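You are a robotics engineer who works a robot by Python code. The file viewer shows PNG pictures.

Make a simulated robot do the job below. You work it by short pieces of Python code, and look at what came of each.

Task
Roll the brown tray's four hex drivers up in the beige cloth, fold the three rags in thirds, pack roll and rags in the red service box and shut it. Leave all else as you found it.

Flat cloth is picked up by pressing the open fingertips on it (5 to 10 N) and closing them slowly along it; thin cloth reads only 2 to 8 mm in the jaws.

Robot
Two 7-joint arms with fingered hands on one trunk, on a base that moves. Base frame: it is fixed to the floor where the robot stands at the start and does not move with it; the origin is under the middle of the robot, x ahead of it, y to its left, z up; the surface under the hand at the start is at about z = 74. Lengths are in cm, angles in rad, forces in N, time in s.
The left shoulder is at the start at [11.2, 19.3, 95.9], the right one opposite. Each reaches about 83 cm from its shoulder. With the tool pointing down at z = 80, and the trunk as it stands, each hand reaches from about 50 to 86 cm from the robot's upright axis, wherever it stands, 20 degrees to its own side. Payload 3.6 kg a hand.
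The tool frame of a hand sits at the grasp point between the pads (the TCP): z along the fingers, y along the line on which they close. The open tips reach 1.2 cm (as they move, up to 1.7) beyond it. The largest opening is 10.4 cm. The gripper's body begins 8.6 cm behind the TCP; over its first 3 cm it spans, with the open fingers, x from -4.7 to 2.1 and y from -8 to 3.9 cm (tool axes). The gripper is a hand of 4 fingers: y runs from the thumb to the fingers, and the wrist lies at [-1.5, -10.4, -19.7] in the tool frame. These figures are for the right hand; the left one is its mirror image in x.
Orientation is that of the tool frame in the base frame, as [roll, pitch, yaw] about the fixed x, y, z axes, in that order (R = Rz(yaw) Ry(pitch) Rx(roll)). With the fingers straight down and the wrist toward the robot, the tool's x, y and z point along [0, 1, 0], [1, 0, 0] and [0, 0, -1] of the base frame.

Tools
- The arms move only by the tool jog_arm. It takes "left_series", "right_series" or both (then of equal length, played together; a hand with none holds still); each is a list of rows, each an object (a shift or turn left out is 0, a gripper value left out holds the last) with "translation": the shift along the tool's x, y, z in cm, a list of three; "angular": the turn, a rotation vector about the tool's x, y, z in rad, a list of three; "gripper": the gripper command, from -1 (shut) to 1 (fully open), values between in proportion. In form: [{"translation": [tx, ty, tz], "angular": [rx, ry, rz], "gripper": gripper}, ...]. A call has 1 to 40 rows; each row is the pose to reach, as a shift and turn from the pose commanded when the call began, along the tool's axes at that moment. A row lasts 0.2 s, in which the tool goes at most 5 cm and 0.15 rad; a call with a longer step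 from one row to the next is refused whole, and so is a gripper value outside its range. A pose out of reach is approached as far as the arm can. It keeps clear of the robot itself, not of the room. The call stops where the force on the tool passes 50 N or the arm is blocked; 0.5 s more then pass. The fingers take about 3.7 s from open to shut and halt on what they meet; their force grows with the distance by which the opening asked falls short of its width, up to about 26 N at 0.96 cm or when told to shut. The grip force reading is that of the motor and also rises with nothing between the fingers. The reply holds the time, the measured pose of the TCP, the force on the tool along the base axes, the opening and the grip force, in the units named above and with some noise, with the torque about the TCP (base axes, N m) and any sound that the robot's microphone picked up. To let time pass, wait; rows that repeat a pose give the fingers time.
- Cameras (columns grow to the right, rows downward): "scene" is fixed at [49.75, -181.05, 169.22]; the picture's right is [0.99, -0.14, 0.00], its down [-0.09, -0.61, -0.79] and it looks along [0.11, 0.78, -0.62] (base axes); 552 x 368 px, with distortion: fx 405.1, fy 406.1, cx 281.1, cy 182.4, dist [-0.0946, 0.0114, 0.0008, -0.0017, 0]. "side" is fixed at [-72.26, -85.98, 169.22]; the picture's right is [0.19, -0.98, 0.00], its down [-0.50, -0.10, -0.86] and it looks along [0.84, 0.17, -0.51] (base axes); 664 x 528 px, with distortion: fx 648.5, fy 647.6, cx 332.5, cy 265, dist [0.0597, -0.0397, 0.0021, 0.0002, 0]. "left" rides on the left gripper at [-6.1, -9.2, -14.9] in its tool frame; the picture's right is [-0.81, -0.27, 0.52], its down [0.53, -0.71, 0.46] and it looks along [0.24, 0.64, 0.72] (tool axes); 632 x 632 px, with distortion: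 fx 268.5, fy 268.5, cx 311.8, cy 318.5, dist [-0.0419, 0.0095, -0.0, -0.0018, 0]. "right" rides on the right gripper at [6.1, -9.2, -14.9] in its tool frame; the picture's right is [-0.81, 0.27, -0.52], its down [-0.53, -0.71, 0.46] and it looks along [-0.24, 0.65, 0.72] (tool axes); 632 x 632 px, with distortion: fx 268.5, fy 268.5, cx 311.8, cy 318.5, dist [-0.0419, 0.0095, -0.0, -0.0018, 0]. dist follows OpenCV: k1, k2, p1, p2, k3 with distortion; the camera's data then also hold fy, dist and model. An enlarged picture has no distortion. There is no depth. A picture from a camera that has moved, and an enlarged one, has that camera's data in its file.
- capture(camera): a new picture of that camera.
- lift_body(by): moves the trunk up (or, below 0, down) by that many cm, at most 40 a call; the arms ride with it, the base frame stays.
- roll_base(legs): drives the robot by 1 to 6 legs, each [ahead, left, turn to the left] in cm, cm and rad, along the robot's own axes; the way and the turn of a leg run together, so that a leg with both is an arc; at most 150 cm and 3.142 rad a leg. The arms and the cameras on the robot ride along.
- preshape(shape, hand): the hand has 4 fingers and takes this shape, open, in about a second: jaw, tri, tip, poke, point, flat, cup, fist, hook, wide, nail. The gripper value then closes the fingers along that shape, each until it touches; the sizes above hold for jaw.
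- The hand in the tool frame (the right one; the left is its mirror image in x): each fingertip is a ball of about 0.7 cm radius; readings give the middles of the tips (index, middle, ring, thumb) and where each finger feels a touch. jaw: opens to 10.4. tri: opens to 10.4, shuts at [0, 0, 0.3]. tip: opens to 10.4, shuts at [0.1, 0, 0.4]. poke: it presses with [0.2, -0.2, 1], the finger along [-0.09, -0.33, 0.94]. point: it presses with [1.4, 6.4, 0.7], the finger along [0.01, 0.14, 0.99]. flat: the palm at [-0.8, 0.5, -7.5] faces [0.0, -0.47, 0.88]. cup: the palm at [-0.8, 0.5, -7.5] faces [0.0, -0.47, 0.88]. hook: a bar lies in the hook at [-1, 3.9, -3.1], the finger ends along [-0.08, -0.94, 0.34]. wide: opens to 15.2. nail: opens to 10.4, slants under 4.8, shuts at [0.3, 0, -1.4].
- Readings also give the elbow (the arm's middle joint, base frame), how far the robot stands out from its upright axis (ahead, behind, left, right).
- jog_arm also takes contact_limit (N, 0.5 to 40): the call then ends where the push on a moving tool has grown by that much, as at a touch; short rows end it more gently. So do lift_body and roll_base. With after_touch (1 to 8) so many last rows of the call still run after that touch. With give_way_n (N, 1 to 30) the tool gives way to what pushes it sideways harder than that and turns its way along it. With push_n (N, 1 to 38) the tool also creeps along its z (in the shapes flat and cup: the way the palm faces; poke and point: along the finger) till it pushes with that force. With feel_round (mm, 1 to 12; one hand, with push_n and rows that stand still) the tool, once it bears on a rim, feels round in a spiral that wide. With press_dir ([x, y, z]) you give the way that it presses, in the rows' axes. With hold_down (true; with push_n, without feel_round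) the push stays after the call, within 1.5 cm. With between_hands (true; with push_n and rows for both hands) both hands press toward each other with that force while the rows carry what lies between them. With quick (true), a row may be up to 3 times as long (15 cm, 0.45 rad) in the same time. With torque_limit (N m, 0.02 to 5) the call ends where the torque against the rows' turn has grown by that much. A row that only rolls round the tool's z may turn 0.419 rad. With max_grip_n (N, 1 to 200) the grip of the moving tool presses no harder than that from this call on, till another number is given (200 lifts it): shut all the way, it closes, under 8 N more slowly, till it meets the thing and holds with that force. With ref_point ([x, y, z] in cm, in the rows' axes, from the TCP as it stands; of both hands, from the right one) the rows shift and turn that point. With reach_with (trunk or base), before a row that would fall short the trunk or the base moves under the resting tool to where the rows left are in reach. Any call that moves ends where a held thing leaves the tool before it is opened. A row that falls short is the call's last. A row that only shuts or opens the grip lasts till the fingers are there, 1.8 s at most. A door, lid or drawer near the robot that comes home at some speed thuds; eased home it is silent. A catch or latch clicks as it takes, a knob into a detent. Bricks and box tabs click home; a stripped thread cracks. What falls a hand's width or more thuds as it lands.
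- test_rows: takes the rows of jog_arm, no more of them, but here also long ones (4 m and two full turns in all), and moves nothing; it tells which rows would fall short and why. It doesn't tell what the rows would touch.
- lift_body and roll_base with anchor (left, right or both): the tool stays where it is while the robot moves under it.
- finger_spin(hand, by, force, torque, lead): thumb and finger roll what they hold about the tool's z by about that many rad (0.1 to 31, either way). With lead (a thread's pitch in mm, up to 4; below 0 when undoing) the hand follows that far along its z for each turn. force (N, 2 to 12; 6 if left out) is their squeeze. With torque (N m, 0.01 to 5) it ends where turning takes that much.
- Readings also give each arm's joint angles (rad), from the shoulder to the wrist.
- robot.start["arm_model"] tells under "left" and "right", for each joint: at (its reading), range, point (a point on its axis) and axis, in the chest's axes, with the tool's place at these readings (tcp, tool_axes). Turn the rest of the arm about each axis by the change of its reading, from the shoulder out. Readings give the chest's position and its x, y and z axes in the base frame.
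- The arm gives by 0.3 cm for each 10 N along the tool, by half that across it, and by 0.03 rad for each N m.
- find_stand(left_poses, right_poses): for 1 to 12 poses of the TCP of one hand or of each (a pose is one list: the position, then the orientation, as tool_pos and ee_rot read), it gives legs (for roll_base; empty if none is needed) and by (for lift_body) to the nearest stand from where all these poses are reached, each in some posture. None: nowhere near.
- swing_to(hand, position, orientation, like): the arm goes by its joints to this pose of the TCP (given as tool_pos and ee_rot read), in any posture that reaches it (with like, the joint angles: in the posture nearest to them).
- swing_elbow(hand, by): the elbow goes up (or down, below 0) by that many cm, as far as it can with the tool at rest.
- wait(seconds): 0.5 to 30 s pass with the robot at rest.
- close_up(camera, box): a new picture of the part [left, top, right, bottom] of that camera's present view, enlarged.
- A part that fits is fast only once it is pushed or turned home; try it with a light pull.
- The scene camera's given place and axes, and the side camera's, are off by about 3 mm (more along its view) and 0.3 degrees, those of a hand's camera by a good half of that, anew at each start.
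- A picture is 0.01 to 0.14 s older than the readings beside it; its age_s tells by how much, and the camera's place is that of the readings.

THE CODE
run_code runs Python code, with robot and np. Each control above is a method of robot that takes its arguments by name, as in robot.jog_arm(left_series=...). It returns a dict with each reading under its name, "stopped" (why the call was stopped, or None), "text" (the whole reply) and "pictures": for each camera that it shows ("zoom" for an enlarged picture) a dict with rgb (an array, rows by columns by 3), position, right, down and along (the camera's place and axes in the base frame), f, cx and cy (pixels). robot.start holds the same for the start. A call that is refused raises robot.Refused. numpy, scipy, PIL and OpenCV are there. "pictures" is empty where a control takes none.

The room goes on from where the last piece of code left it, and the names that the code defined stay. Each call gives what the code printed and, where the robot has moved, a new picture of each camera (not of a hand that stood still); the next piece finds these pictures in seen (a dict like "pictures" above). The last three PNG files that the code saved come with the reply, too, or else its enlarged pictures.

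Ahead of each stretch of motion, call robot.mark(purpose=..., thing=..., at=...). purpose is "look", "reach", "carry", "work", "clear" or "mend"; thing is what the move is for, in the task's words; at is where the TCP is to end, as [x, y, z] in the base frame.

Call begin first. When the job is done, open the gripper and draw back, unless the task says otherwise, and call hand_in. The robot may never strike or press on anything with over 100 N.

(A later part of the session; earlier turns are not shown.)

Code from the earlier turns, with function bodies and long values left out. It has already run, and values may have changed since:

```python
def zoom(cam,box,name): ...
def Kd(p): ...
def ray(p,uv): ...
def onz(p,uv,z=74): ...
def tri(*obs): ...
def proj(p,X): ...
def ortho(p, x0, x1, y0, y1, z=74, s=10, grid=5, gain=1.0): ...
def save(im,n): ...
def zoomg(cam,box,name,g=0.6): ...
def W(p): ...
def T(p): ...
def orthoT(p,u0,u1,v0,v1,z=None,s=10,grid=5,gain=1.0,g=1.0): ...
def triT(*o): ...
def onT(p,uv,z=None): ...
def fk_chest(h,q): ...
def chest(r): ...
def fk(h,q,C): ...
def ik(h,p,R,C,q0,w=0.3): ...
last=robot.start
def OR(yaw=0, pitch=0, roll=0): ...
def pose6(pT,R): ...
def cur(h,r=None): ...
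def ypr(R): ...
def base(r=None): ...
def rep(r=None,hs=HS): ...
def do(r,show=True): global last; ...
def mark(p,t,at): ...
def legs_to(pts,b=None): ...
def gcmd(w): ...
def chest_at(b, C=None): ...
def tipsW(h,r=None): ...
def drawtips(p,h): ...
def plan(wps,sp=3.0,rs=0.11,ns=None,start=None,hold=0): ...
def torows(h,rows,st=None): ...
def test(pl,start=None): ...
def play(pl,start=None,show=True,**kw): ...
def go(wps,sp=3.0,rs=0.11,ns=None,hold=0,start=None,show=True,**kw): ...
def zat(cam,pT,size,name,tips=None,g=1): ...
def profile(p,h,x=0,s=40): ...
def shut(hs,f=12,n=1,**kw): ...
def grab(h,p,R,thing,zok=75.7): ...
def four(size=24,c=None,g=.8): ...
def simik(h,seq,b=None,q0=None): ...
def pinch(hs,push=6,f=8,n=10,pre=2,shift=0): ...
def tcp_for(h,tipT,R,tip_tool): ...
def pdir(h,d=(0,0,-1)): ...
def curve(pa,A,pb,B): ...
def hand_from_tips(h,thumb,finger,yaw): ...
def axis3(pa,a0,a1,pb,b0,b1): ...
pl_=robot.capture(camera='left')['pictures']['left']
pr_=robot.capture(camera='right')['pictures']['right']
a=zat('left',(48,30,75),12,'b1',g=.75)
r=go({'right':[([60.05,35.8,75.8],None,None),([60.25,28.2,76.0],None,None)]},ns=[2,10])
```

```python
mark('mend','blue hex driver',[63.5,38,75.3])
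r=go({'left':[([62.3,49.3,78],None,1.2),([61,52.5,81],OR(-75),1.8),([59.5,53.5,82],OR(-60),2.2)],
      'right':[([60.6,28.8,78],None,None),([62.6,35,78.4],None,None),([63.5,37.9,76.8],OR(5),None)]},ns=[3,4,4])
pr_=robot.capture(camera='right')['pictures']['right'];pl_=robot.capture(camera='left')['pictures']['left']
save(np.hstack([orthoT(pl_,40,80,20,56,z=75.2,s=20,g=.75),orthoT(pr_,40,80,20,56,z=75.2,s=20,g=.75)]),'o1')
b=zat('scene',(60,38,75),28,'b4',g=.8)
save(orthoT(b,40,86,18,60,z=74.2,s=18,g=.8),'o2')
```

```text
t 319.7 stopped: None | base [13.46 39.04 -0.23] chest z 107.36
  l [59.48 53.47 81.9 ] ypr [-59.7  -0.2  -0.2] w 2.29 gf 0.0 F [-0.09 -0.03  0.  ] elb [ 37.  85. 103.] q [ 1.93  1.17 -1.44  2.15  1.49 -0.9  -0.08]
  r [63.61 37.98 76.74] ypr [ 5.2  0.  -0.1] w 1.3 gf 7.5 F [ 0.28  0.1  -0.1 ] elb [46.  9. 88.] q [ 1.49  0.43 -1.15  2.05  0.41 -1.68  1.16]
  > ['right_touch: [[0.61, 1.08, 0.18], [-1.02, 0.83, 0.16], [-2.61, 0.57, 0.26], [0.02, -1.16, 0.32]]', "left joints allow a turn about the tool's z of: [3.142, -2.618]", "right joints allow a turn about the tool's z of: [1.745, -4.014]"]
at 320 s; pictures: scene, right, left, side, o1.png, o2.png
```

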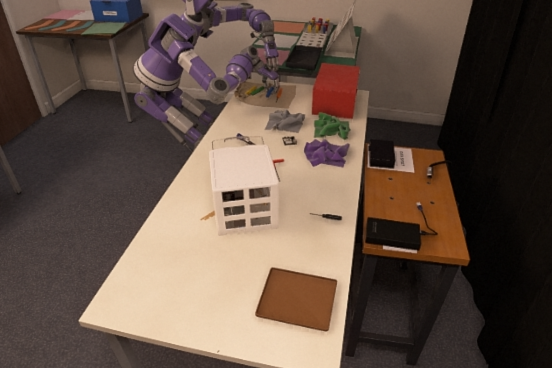

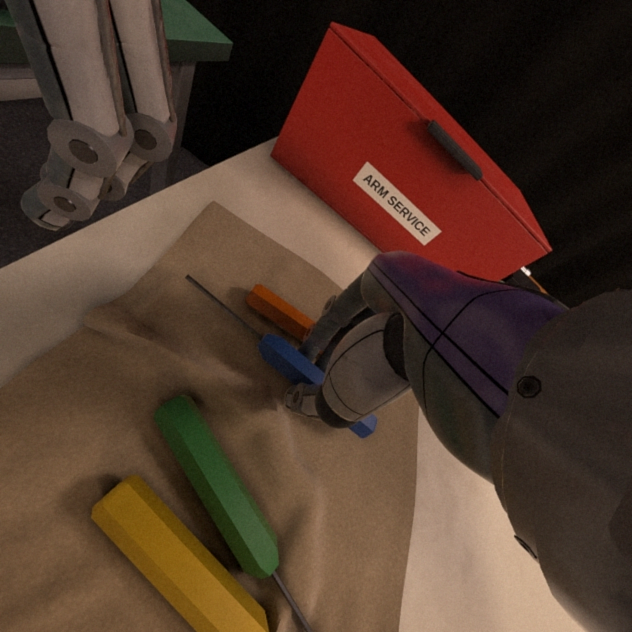

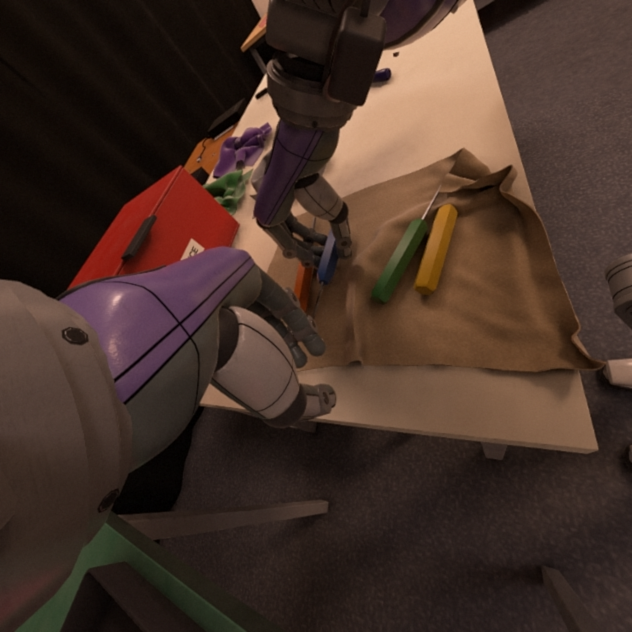

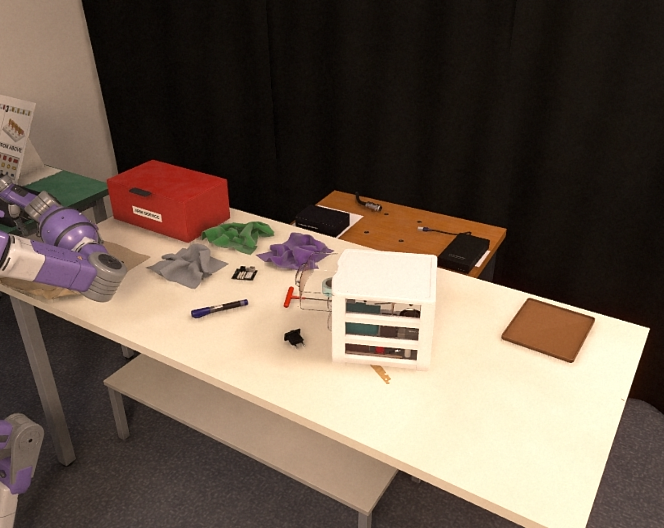

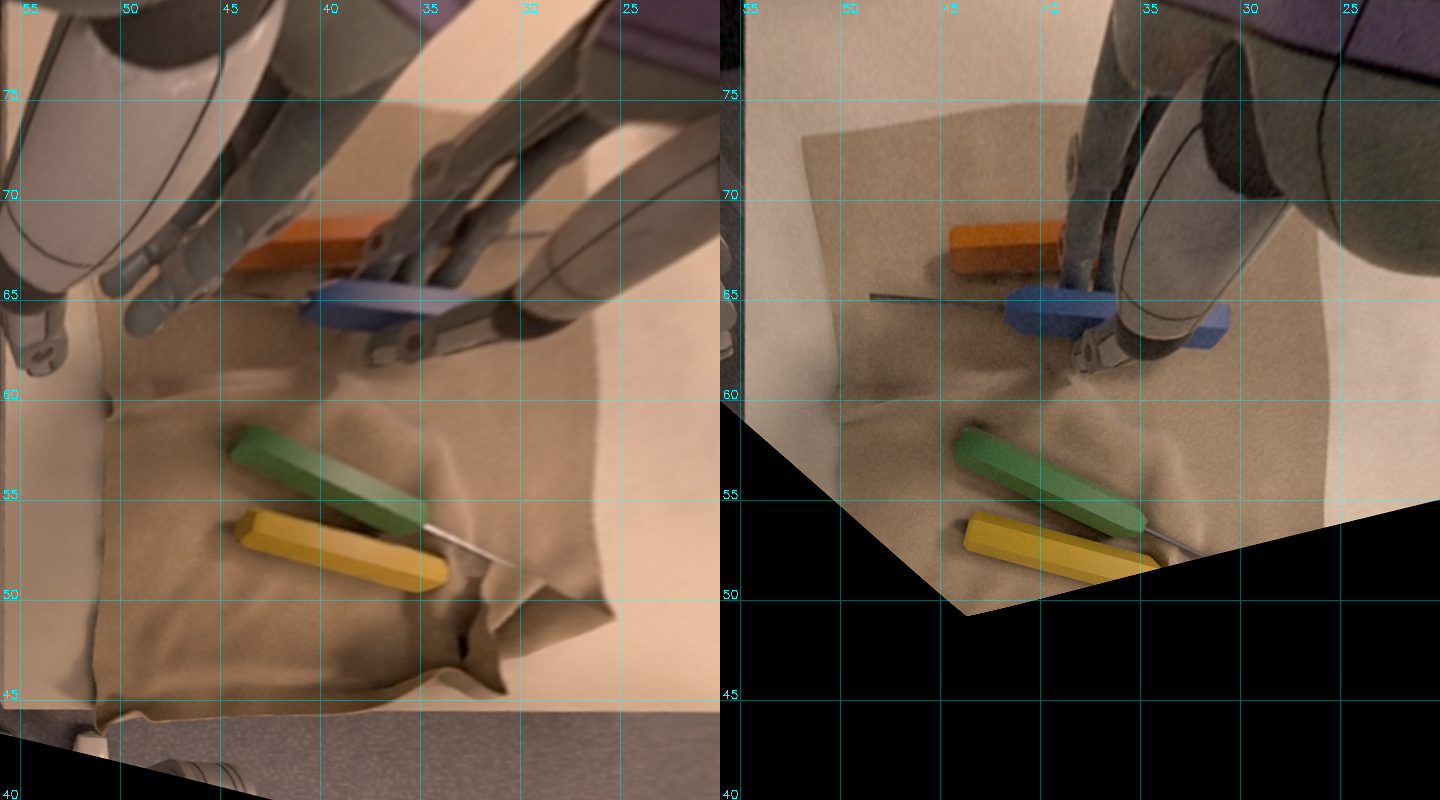

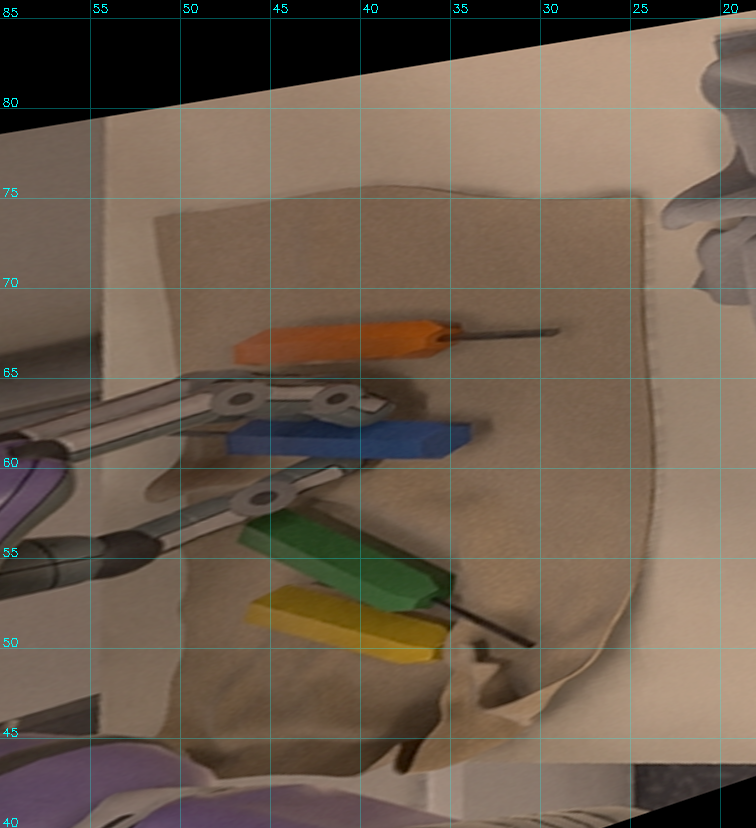

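```python
r=go({'right':[([63.5,37.5,76.1],OR(10),None),([63.5,37.5,75.2],None,None)]},ns=[3,3],contact_limit=2.5)
p,R=cur('right')
if p[2]<75.9:
    mark('mend','green hex driver',[57,42,79])
    r=go({'right':[(p,None,2.0),(p+[0,0,3.2],None,2.1),([58,29,81],OR(42),2.4),([52,27.5,81],OR(75),2.6),([50,28,80],OR(88),2.6)],
          'left':[([59.5,53.5,82],None,None),([59.5,53.3,82],OR(-58),None),([58.5,49.5,81.5],OR(-48),None),([57.3,44,80],OR(-34),None),([56.8,42,79],OR(-30),None)]},ns=[2,3,7,7,3])
pr_=robot.capture(camera='right')['pictures']['right'];pl_=robot.capture(camera='left')['pictures']['left']
save(np.hstack([orthoT(pl_,40,80,20,56,z=75.2,s=20,g=.75),orthoT(pr_,40,80,20,56,z=75.2,s=20,g=.75)]),'o1')
four(24,(54,35,75))
```

```text
t 321.7 stopped: stopped in row 6 (right hand): the force on the tool changed by as much as was asked; the commanded pose now lies on the row's line, as far along as the tool got | base [13.46 39.04 -0.23] chest z 107.36
  r [63.45 37.5  75.32] ypr [9.6 0.  0.2] w 1.3 gf 7.3 F [0.34 0.23 1.1 ] elb [45.  7. 88.] q [ 1.46  0.47 -1.16  2.05  0.42 -1.59  1.09]
  > ['right_touch: [[0.6, 0.99, 0.28], [-1.01, 0.82, 0.19], [-2.54, 0.6, 0.21], [-0.02, -1.11, 0.29]]', "right joints allow a turn about the tool's z of: [1.745, -3.84]", "stopped in row 6 (right hand): the force on the tool changed by as much as was asked; the commanded pose now lies on the row's line, as far along as the tool got"]
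t 327.0 stopped: None | base [13.46 39.04 -0.23] chest z 107.27
  r [50.03 27.96 79.95] ypr [88.2  0.2  0.1] w 2.59 gf 0.1 F [0.18 0.39 0.1 ] elb [36. -7. 96.] q [ 1.44  1.07 -0.98  2.31  1.55 -1.15 -0.47]
  l [56.83 41.98 79.01] ypr [-29.8   0.3  -0.1] w 2.29 gf 0.0 F [ 0.11 -0.6   0.  ] elb [45. 77. 98.] q [ 1.81  0.77 -1.48  2.35  0.7  -1.32  1.1 ]
  > ["left joints allow a turn about the tool's z of: [4.014, -1.745]", "right joints allow a turn about the tool's z of: [0.524, -3.316]"]
at 327 s; pictures: scene, right, left, side, o1.png, o2.png
```

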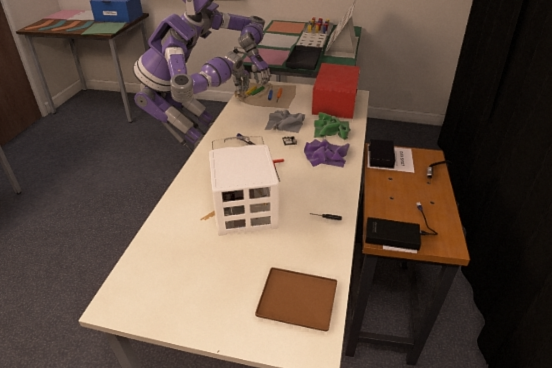

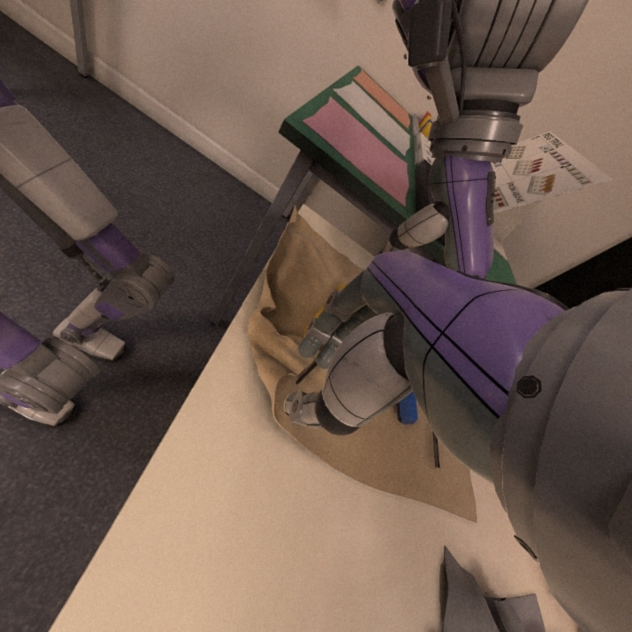

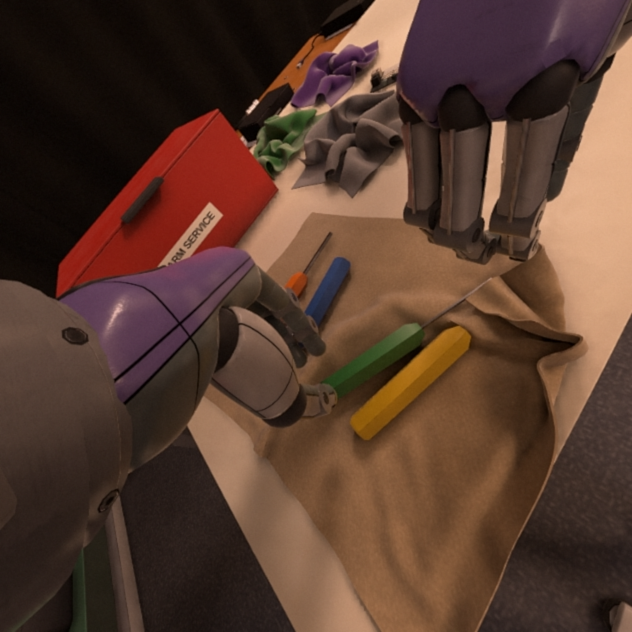

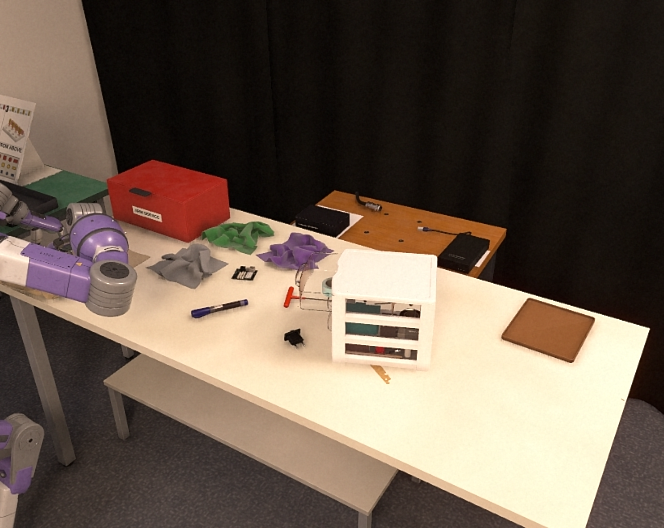

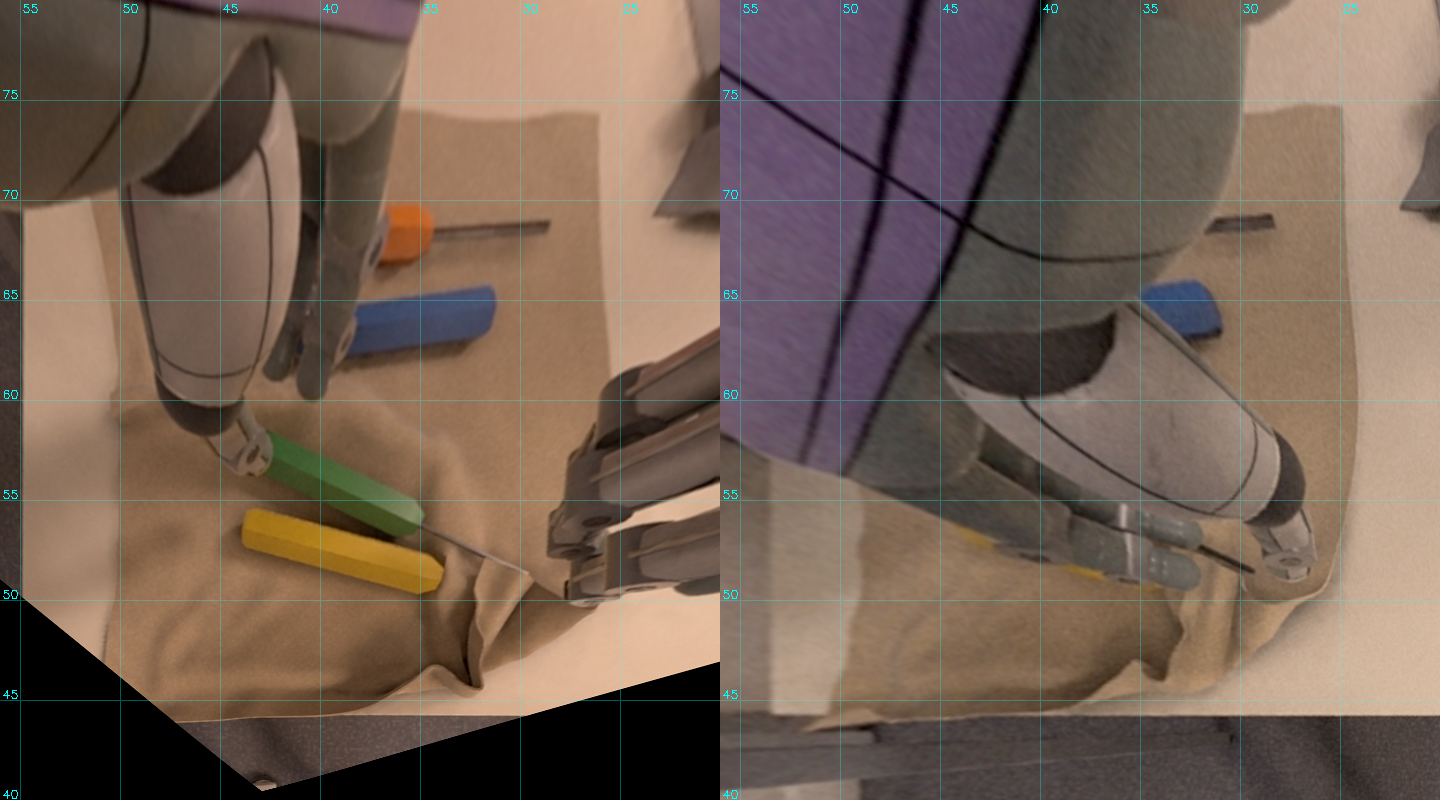

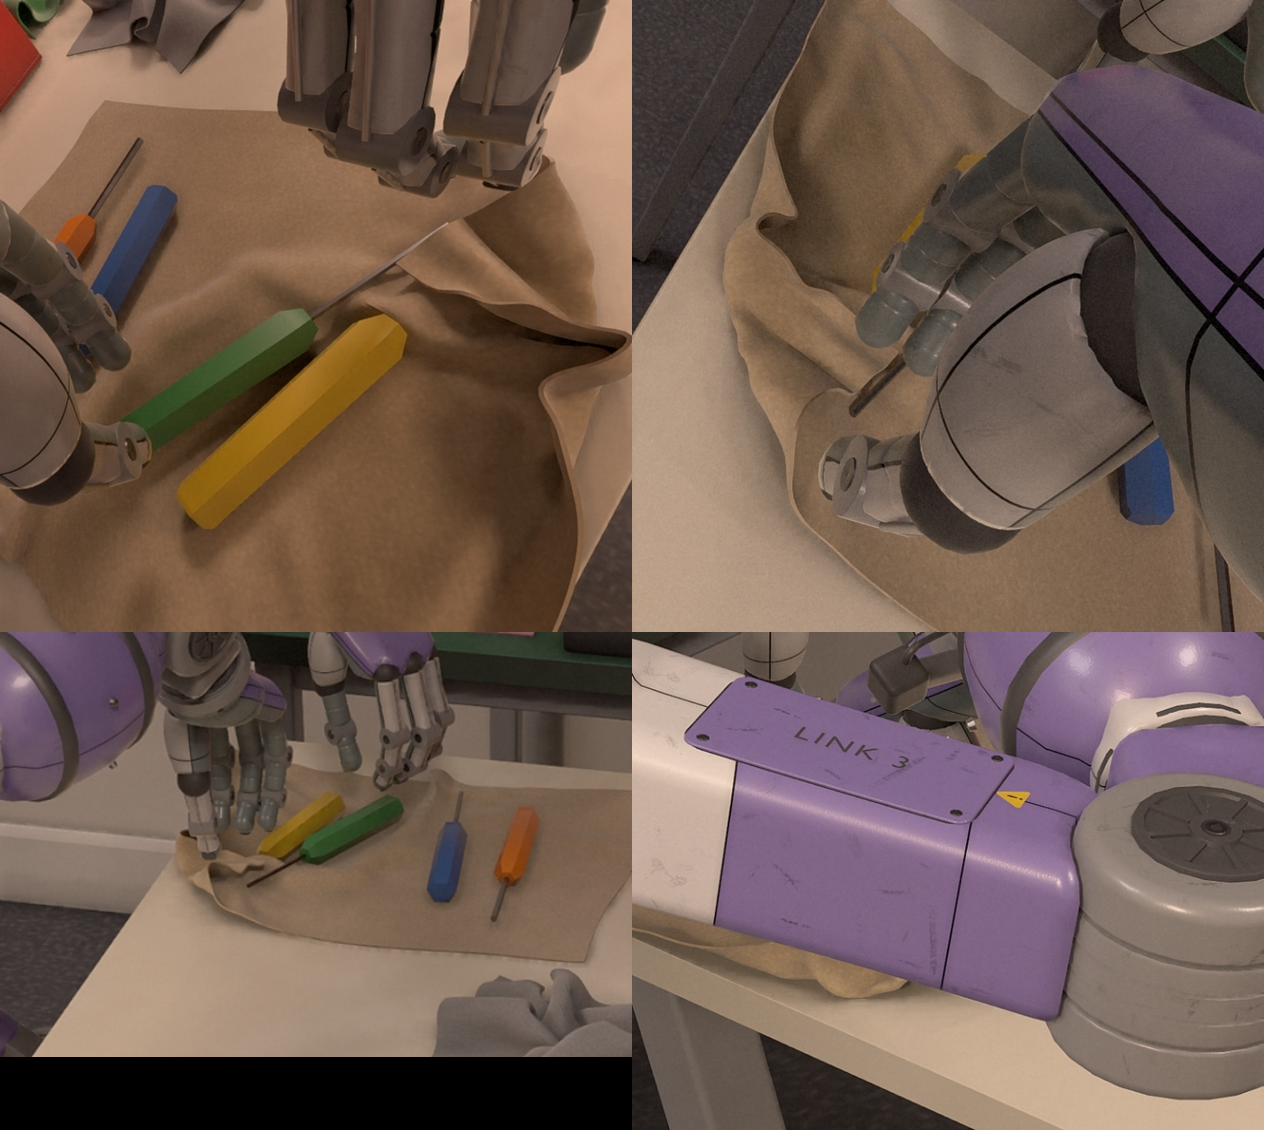

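```python
mark('mend','green hex driver',[56.7,41,75.3])
R=OR(-28.5)
r=go({'left':[([56.7,41.0,76.7],R,2.25),([56.7,41.0,75.2],R,None)]},ns=[3,4],contact_limit=3)
if cur('left')[0][2]<75.8:
    shut('left',8,2,push_n=2)
    mark('mend','green hex driver',[58.9,41.2,75.3])
    p=cur('left')[0]
    r=go({'left':[(p+[0,0.3,2.2],None,None),([58.2,41.3,78],OR(-12),None),([58.8,41.2,76.9],OR(-2),None)]},ns=[3,4,3])
pl_=robot.capture(camera='left')['pictures']['left']
save(np.hstack([orthoT(pl_,44,76,22,56,z=75.2,s=20,g=.75),orthoT(pl_,44,76,22,56,z=76.7,s=20,g=.75)]),'o1')
four(24,(56,37,75))
```

```text
t 329.3 stopped: None | base [13.46 39.04 -0.23] chest z 107.34
  l [56.71 41.01 75.21] ypr [-28.9  -0.1   0.3] w 2.3 gf 0.1 F [ 0.07 -1.04  1.6 ] elb [46. 76. 95.] q [ 1.74  0.72 -1.54  2.29  0.57 -1.3   1.14]
  > ["left joints allow a turn about the tool's z of: [4.014, -1.745]"]
t 330.3 stopped: None | base [13.46 39.04 -0.23] chest z 107.34
  l [56.69 41.01 75.23] ypr [-28.9  -0.1   0.2] w 1.63 gf 8.1 F [ 0.35 -0.08  1.3 ] elb [46. 76. 95.] q [ 1.74  0.72 -1.54  2.29  0.57 -1.3   1.14]
  > ['left_mean force: [0.04, -0.67, 1.77]', 'left_touch: [[-0.72, 1.02, 0.24], [1.0, 0.74, 0.22], [2.71, 0.61, 0.21], [-0.03, -1.14, 0.31]]', 'right_mean force: [0.24, 0.07, 0.26]', "left joints allow a turn about the tool's z of: [4.014, -1.745]"]
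t 332.7 stopped: None | base [13.46 39.04 -0.23] chest z 107.44
  l [58.74 41.26 76.78] ypr [-1.8 -0.1 -0.1] w 1.63 gf 8.1 F [-0.24 -0.51 -0.5 ] elb [48. 72. 94.] q [ 1.72  0.56 -1.48  2.24  0.53 -1.68  1.53]
  > ['left_touch: [[-0.67, 1.12, 0.13], [1.04, 0.72, 0.27], [2.7, 0.51, 0.22], [0.0, -1.07, 0.36]]', "left joints allow a turn about the tool's z of: [4.363, -1.396]"]
at 333 s; pictures: scene, left, side, o1.png, o2.png
```

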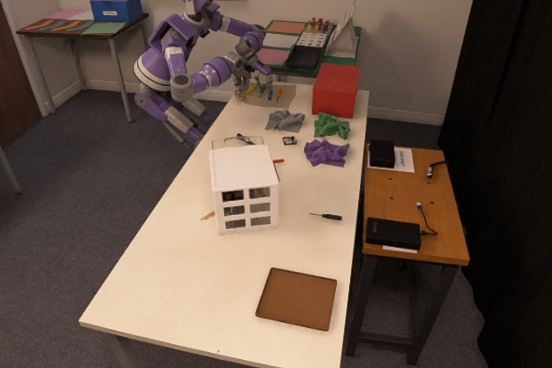

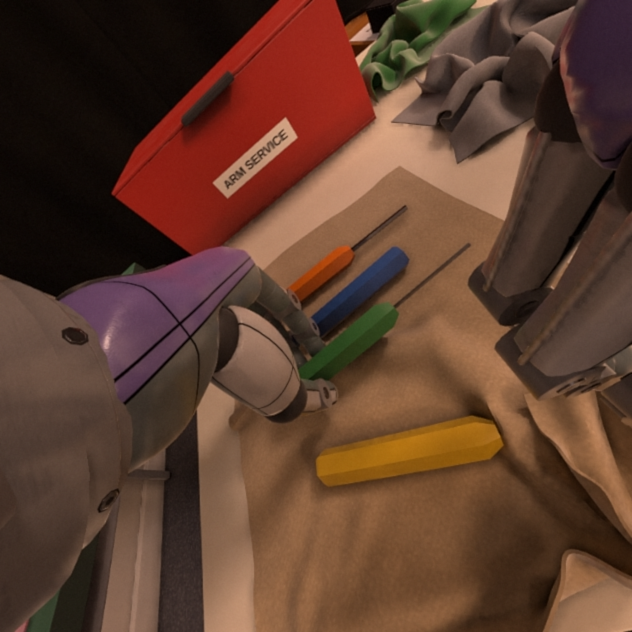

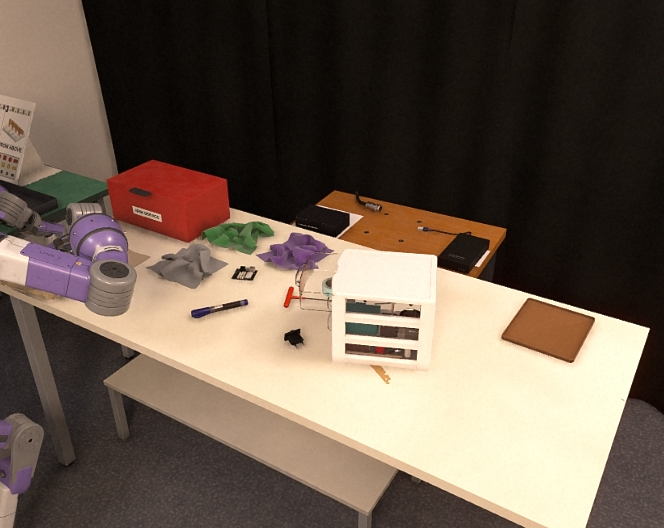

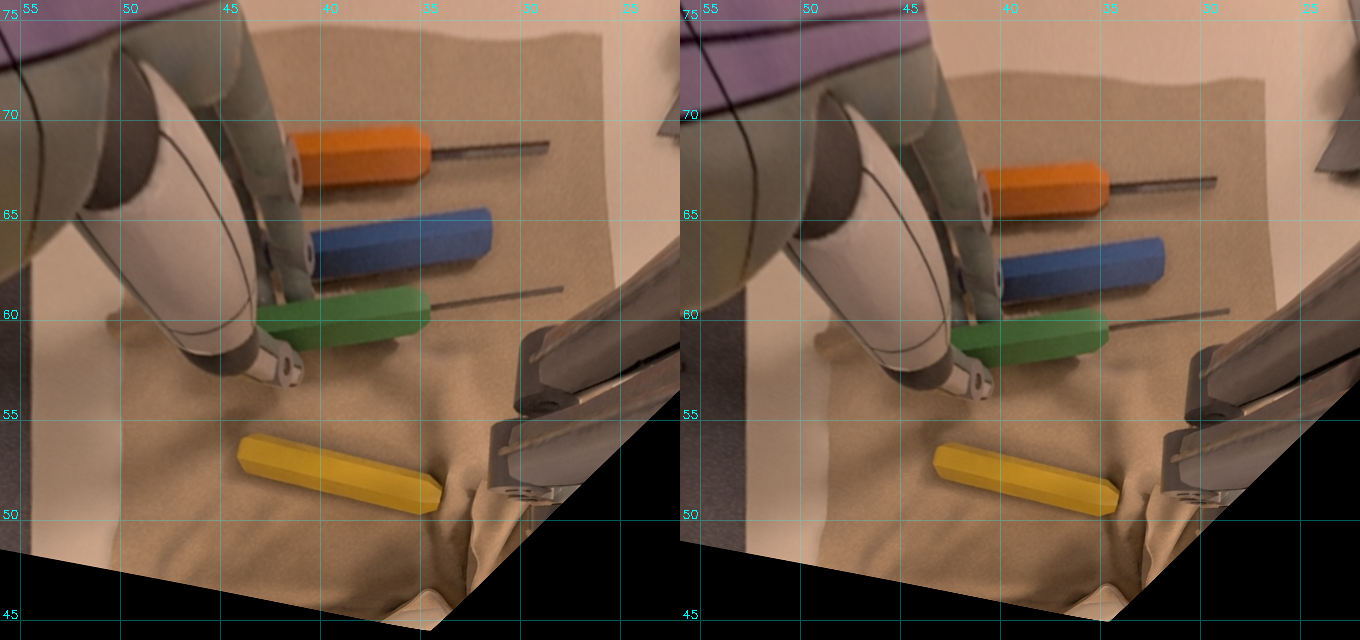

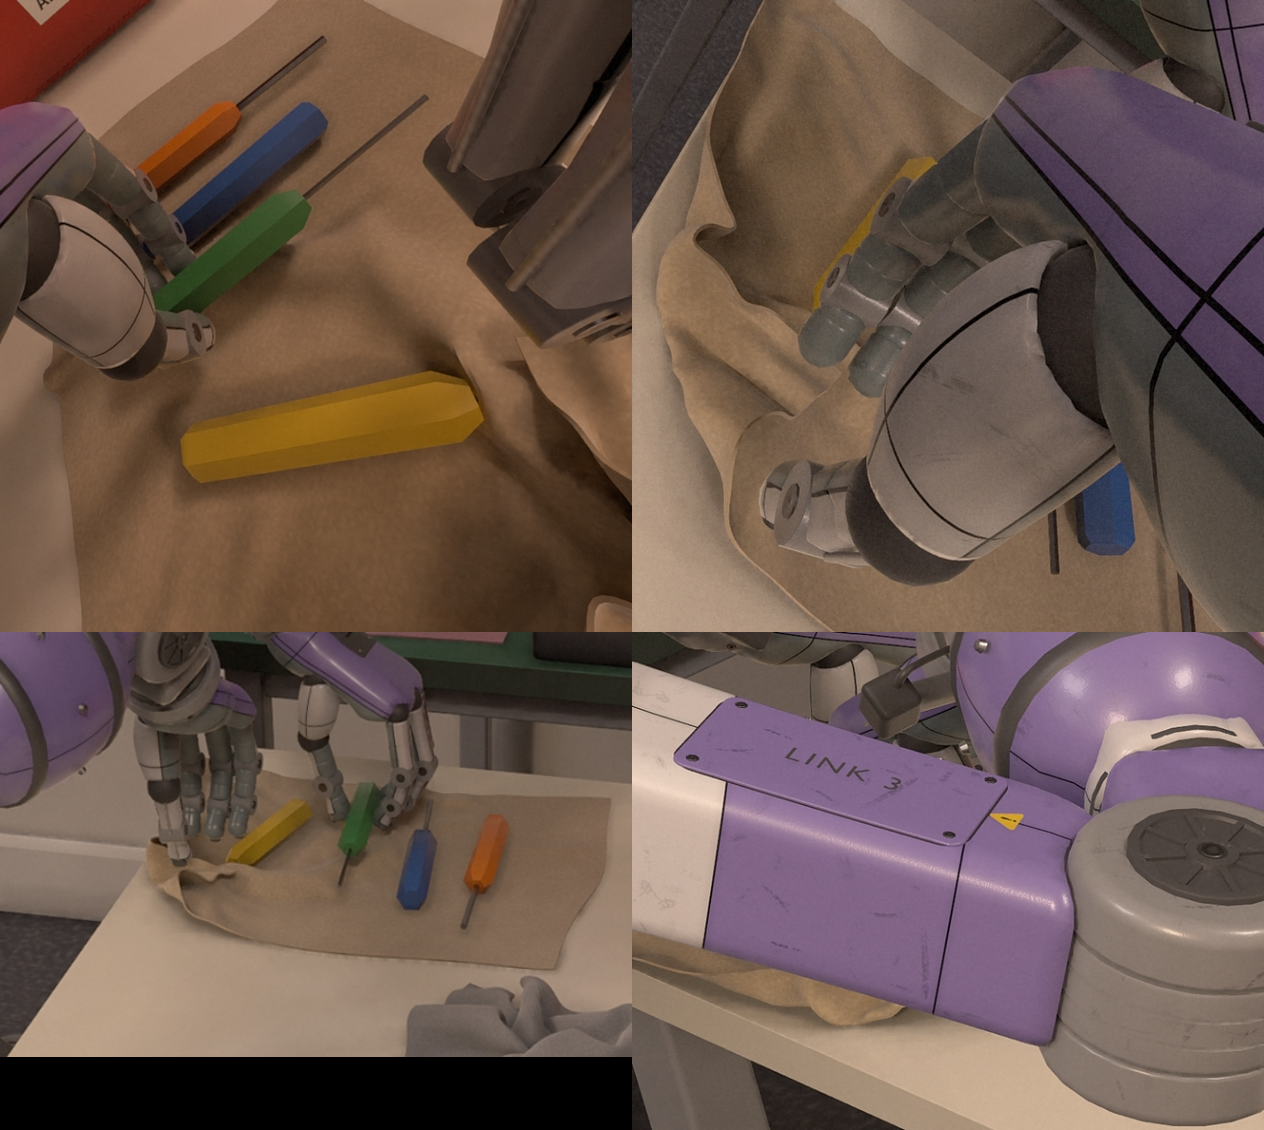

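```python
r=go({'left':[([58.9,41.2,76.1],OR(-5),None),([58.9,41.2,75.2],None,None)]},ns=[2,3],contact_limit=2.5)
p,R=cur('left')
if p[2]<75.9:
    mark('mend','yellow hex driver',[52.6,40.6,75.3])
    r=go({'left':[(p-[.15,0,0],None,2.15),(p+[-.2,0,3],None,2.2),([53.5,40.8,78.6],OR(-15),2.25),([52.6,40.6,76.7],OR(-17),2.25)],
          'right':[([50.5,28,80],None,2.2),([52,28.3,79],OR(90),1.5),([53.3,28.7,77.2],OR(90),1.0),([53.3,28.7,75.8],OR(90),0.9)]},ns=[2,3,4,3])
    if not r['stopped']:
        r=robot.jog_arm(right_series=[{}]*4,push_n=5,hold_down=True);do(r,False);rep(last,['right'])
pl_=robot.capture(camera='left')['pictures']['left']
save(orthoT(pl_,42,76,22,56,z=75.2,s=20,g=.75),'o1')
four(24,(56,37,75))
```

```text
t 334.2 stopped: None | base [13.46 39.04 -0.23] chest z 107.44
  l [58.89 41.18 75.24] ypr [-5.  -0.1 -0.1] w 1.63 gf 8.0 F [ 0.47 -0.68  0.6 ] elb [47. 73. 94.] q [ 1.7   0.58 -1.5   2.22  0.49 -1.61  1.49]
  > ['left_touch: [[-0.74, 1.13, 0.12], [0.99, 0.88, 0.07], [2.74, 0.45, 0.2], [0.02, -1.12, 0.31]]', "left joints allow a turn about the tool's z of: [4.363, -1.396]"]
t 337.1 stopped: None | base [13.46 39.04 -0.23] chest z 107.38
  l [52.6  40.59 76.66] ypr [-16.9  -0.1   0.2] w 2.26 gf 0.0 F [ 0.43 -0.59  0.  ] elb [47. 74. 94.] q [ 1.71  0.62 -1.55  2.44  0.49 -1.62  1.43]
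  r [53.26 28.65 75.77] ypr [89.9 -0.2  0. ] w 1.1 gf 0.1 F [0.15 0.16 0.3 ] elb [38. -5. 94.] q [ 1.4   0.96 -1.03  2.13  1.5  -1.14 -0.6 ]
  > ["left joints allow a turn about the tool's z of: [4.538, -1.396]", "right joints allow a turn about the tool's z of: [1.745, -3.142]"]
t 338.2 stopped: None | base [13.46 39.04 -0.23] chest z 107.39
  r [53.26 28.69 75.22] ypr [89.9 -0.1 -0.1] w 1.1 gf 0.0 F [-0.06 -0.13  3.8 ] elb [37. -5. 93.] q [ 1.39  0.96 -1.03  2.13  1.5  -1.13 -0.61]
  > ['left_mean force: [0.11, -0.64, 0.07]', 'right_mean force: [0.31, 0.07, 0.84]', 'right_still pressing with: 5', "right joints allow a turn about the tool's z of: [1.745, -3.142]"]
at 338 s; pictures: scene, right, left, side, o1.png, o2.png
```

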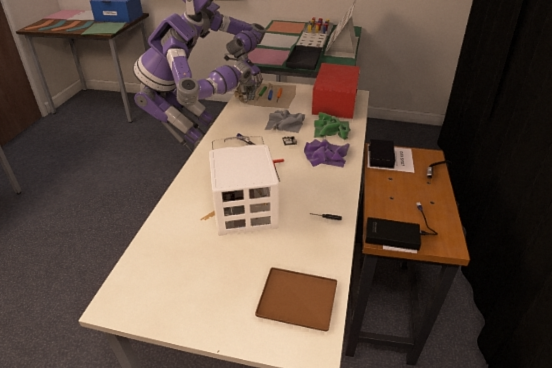

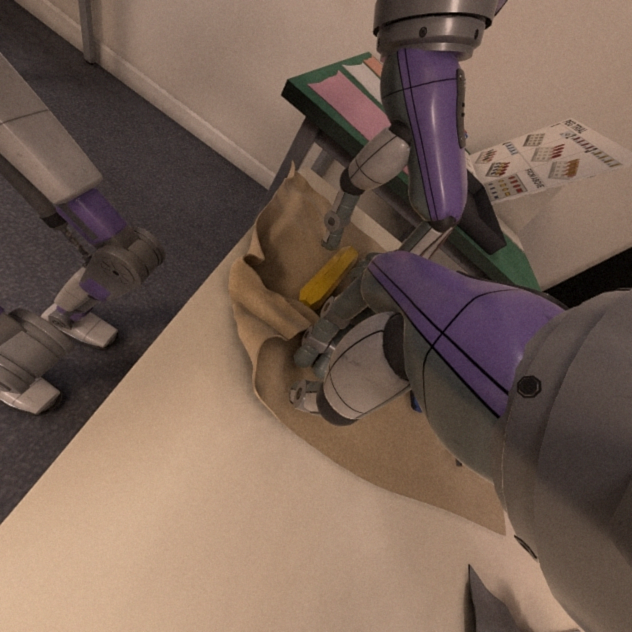

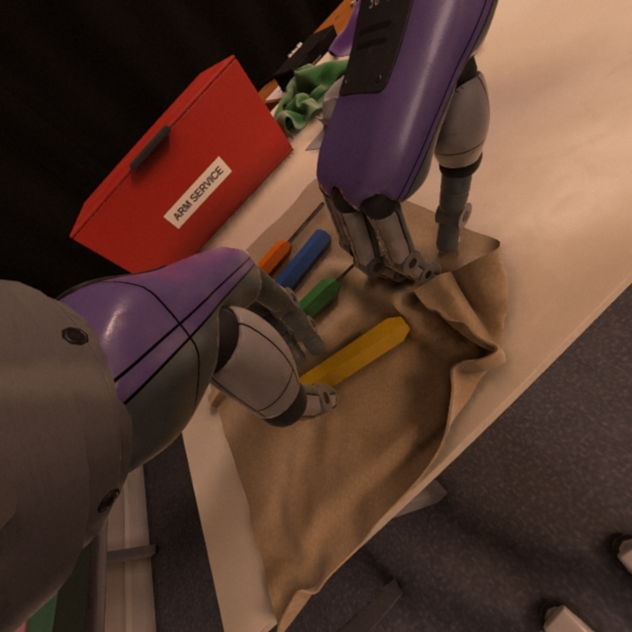

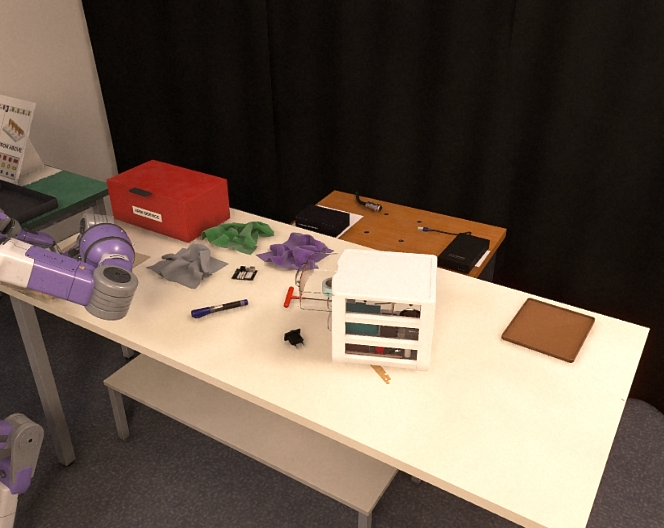

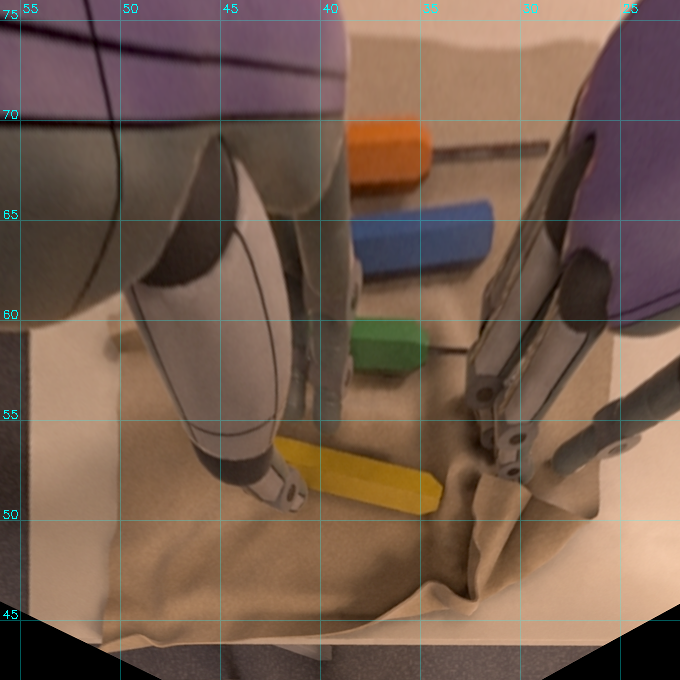

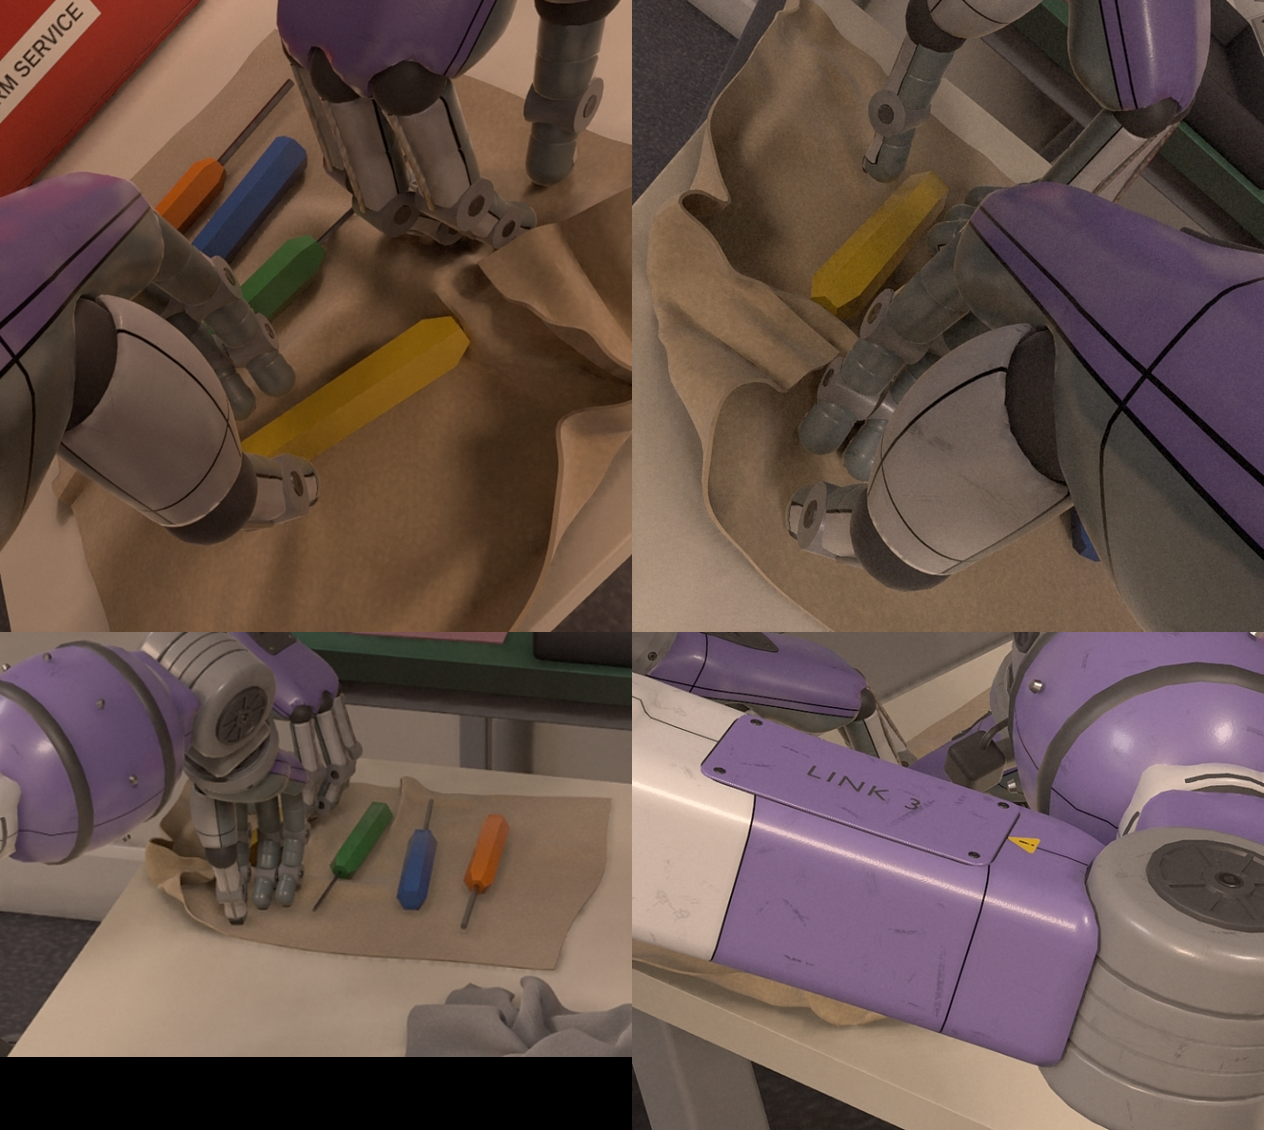

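```python
r=go({'left':[([52.6,40.6,75.2],None,None)]},ns=[4],contact_limit=3)
if cur('left')[0][2]<75.8:
    shut('left',8,2,push_n=2)
    if last['left_gripper_width']>1.1:
        mark('mend','yellow hex driver',[54.2,48.6,76.1])
        r=go({'left':[([52.6,40.9,75.8],None,None),([54.2,48.6,76.1],None,None)]},ns=[2,10])
four(26,(54,37,75))
```

```text
t 339.5 stopped: None | base [13.46 39.04 -0.23] chest z 107.39
  l [52.65 40.61 75.24] ypr [-16.9  -0.1   0.2] w 2.26 gf 0.2 F [ 0.02 -0.63  0.9 ] elb [46. 74. 93.] q [ 1.68  0.63 -1.57  2.42  0.44 -1.59  1.43]
  > ['right_still pressing with: 5', "left joints allow a turn about the tool's z of: [4.538, -1.396]"]
t 341.1 stopped: None | base [13.46 39.04 -0.23] chest z 107.39
  l [52.61 40.61 75.28] ypr [-16.9   0.    0.2] w 1.42 gf 8.3 F [0.56 0.21 2.6 ] elb [46. 74. 93.] q [ 1.68  0.63 -1.58  2.42  0.44 -1.6   1.43]
  > ['left_mean force: [0.66, -0.29, 2.45]', 'left_touch: [[-0.59, 1.03, 0.3], [1.06, 0.76, 0.29], [2.64, 0.64, 0.33], [-0.05, -1.14, 0.23]]', 'right_mean force: [0.24, 0.2, 5.08]', 'right_still pressing with: 5', "left joints allow a turn about the tool's z of: [4.538, -1.396]"]
t 343.9 stopped: None | base [13.46 39.04 -0.23] chest z 107.36
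  l [54.2  48.58 76.04] ypr [-16.9  -0.1   0.2] w 1.18 gf 7.5 F [-0.05 -0.44 -0.6 ] elb [41. 82. 97.] q [ 1.71  0.96 -1.54  2.48  0.51 -1.37  1.29]
  > ['left_touch: [[-0.7, 1.16, 0.41], [0.99, 0.94, 0.34], [2.69, 0.59, 0.26], [-0.03, -1.09, 0.15]]', 'right_still pressing with: 5', "left joints allow a turn about the tool's z of: [4.363, -1.571]"]
at 344 s; pictures: scene, left, side, o2.png
```

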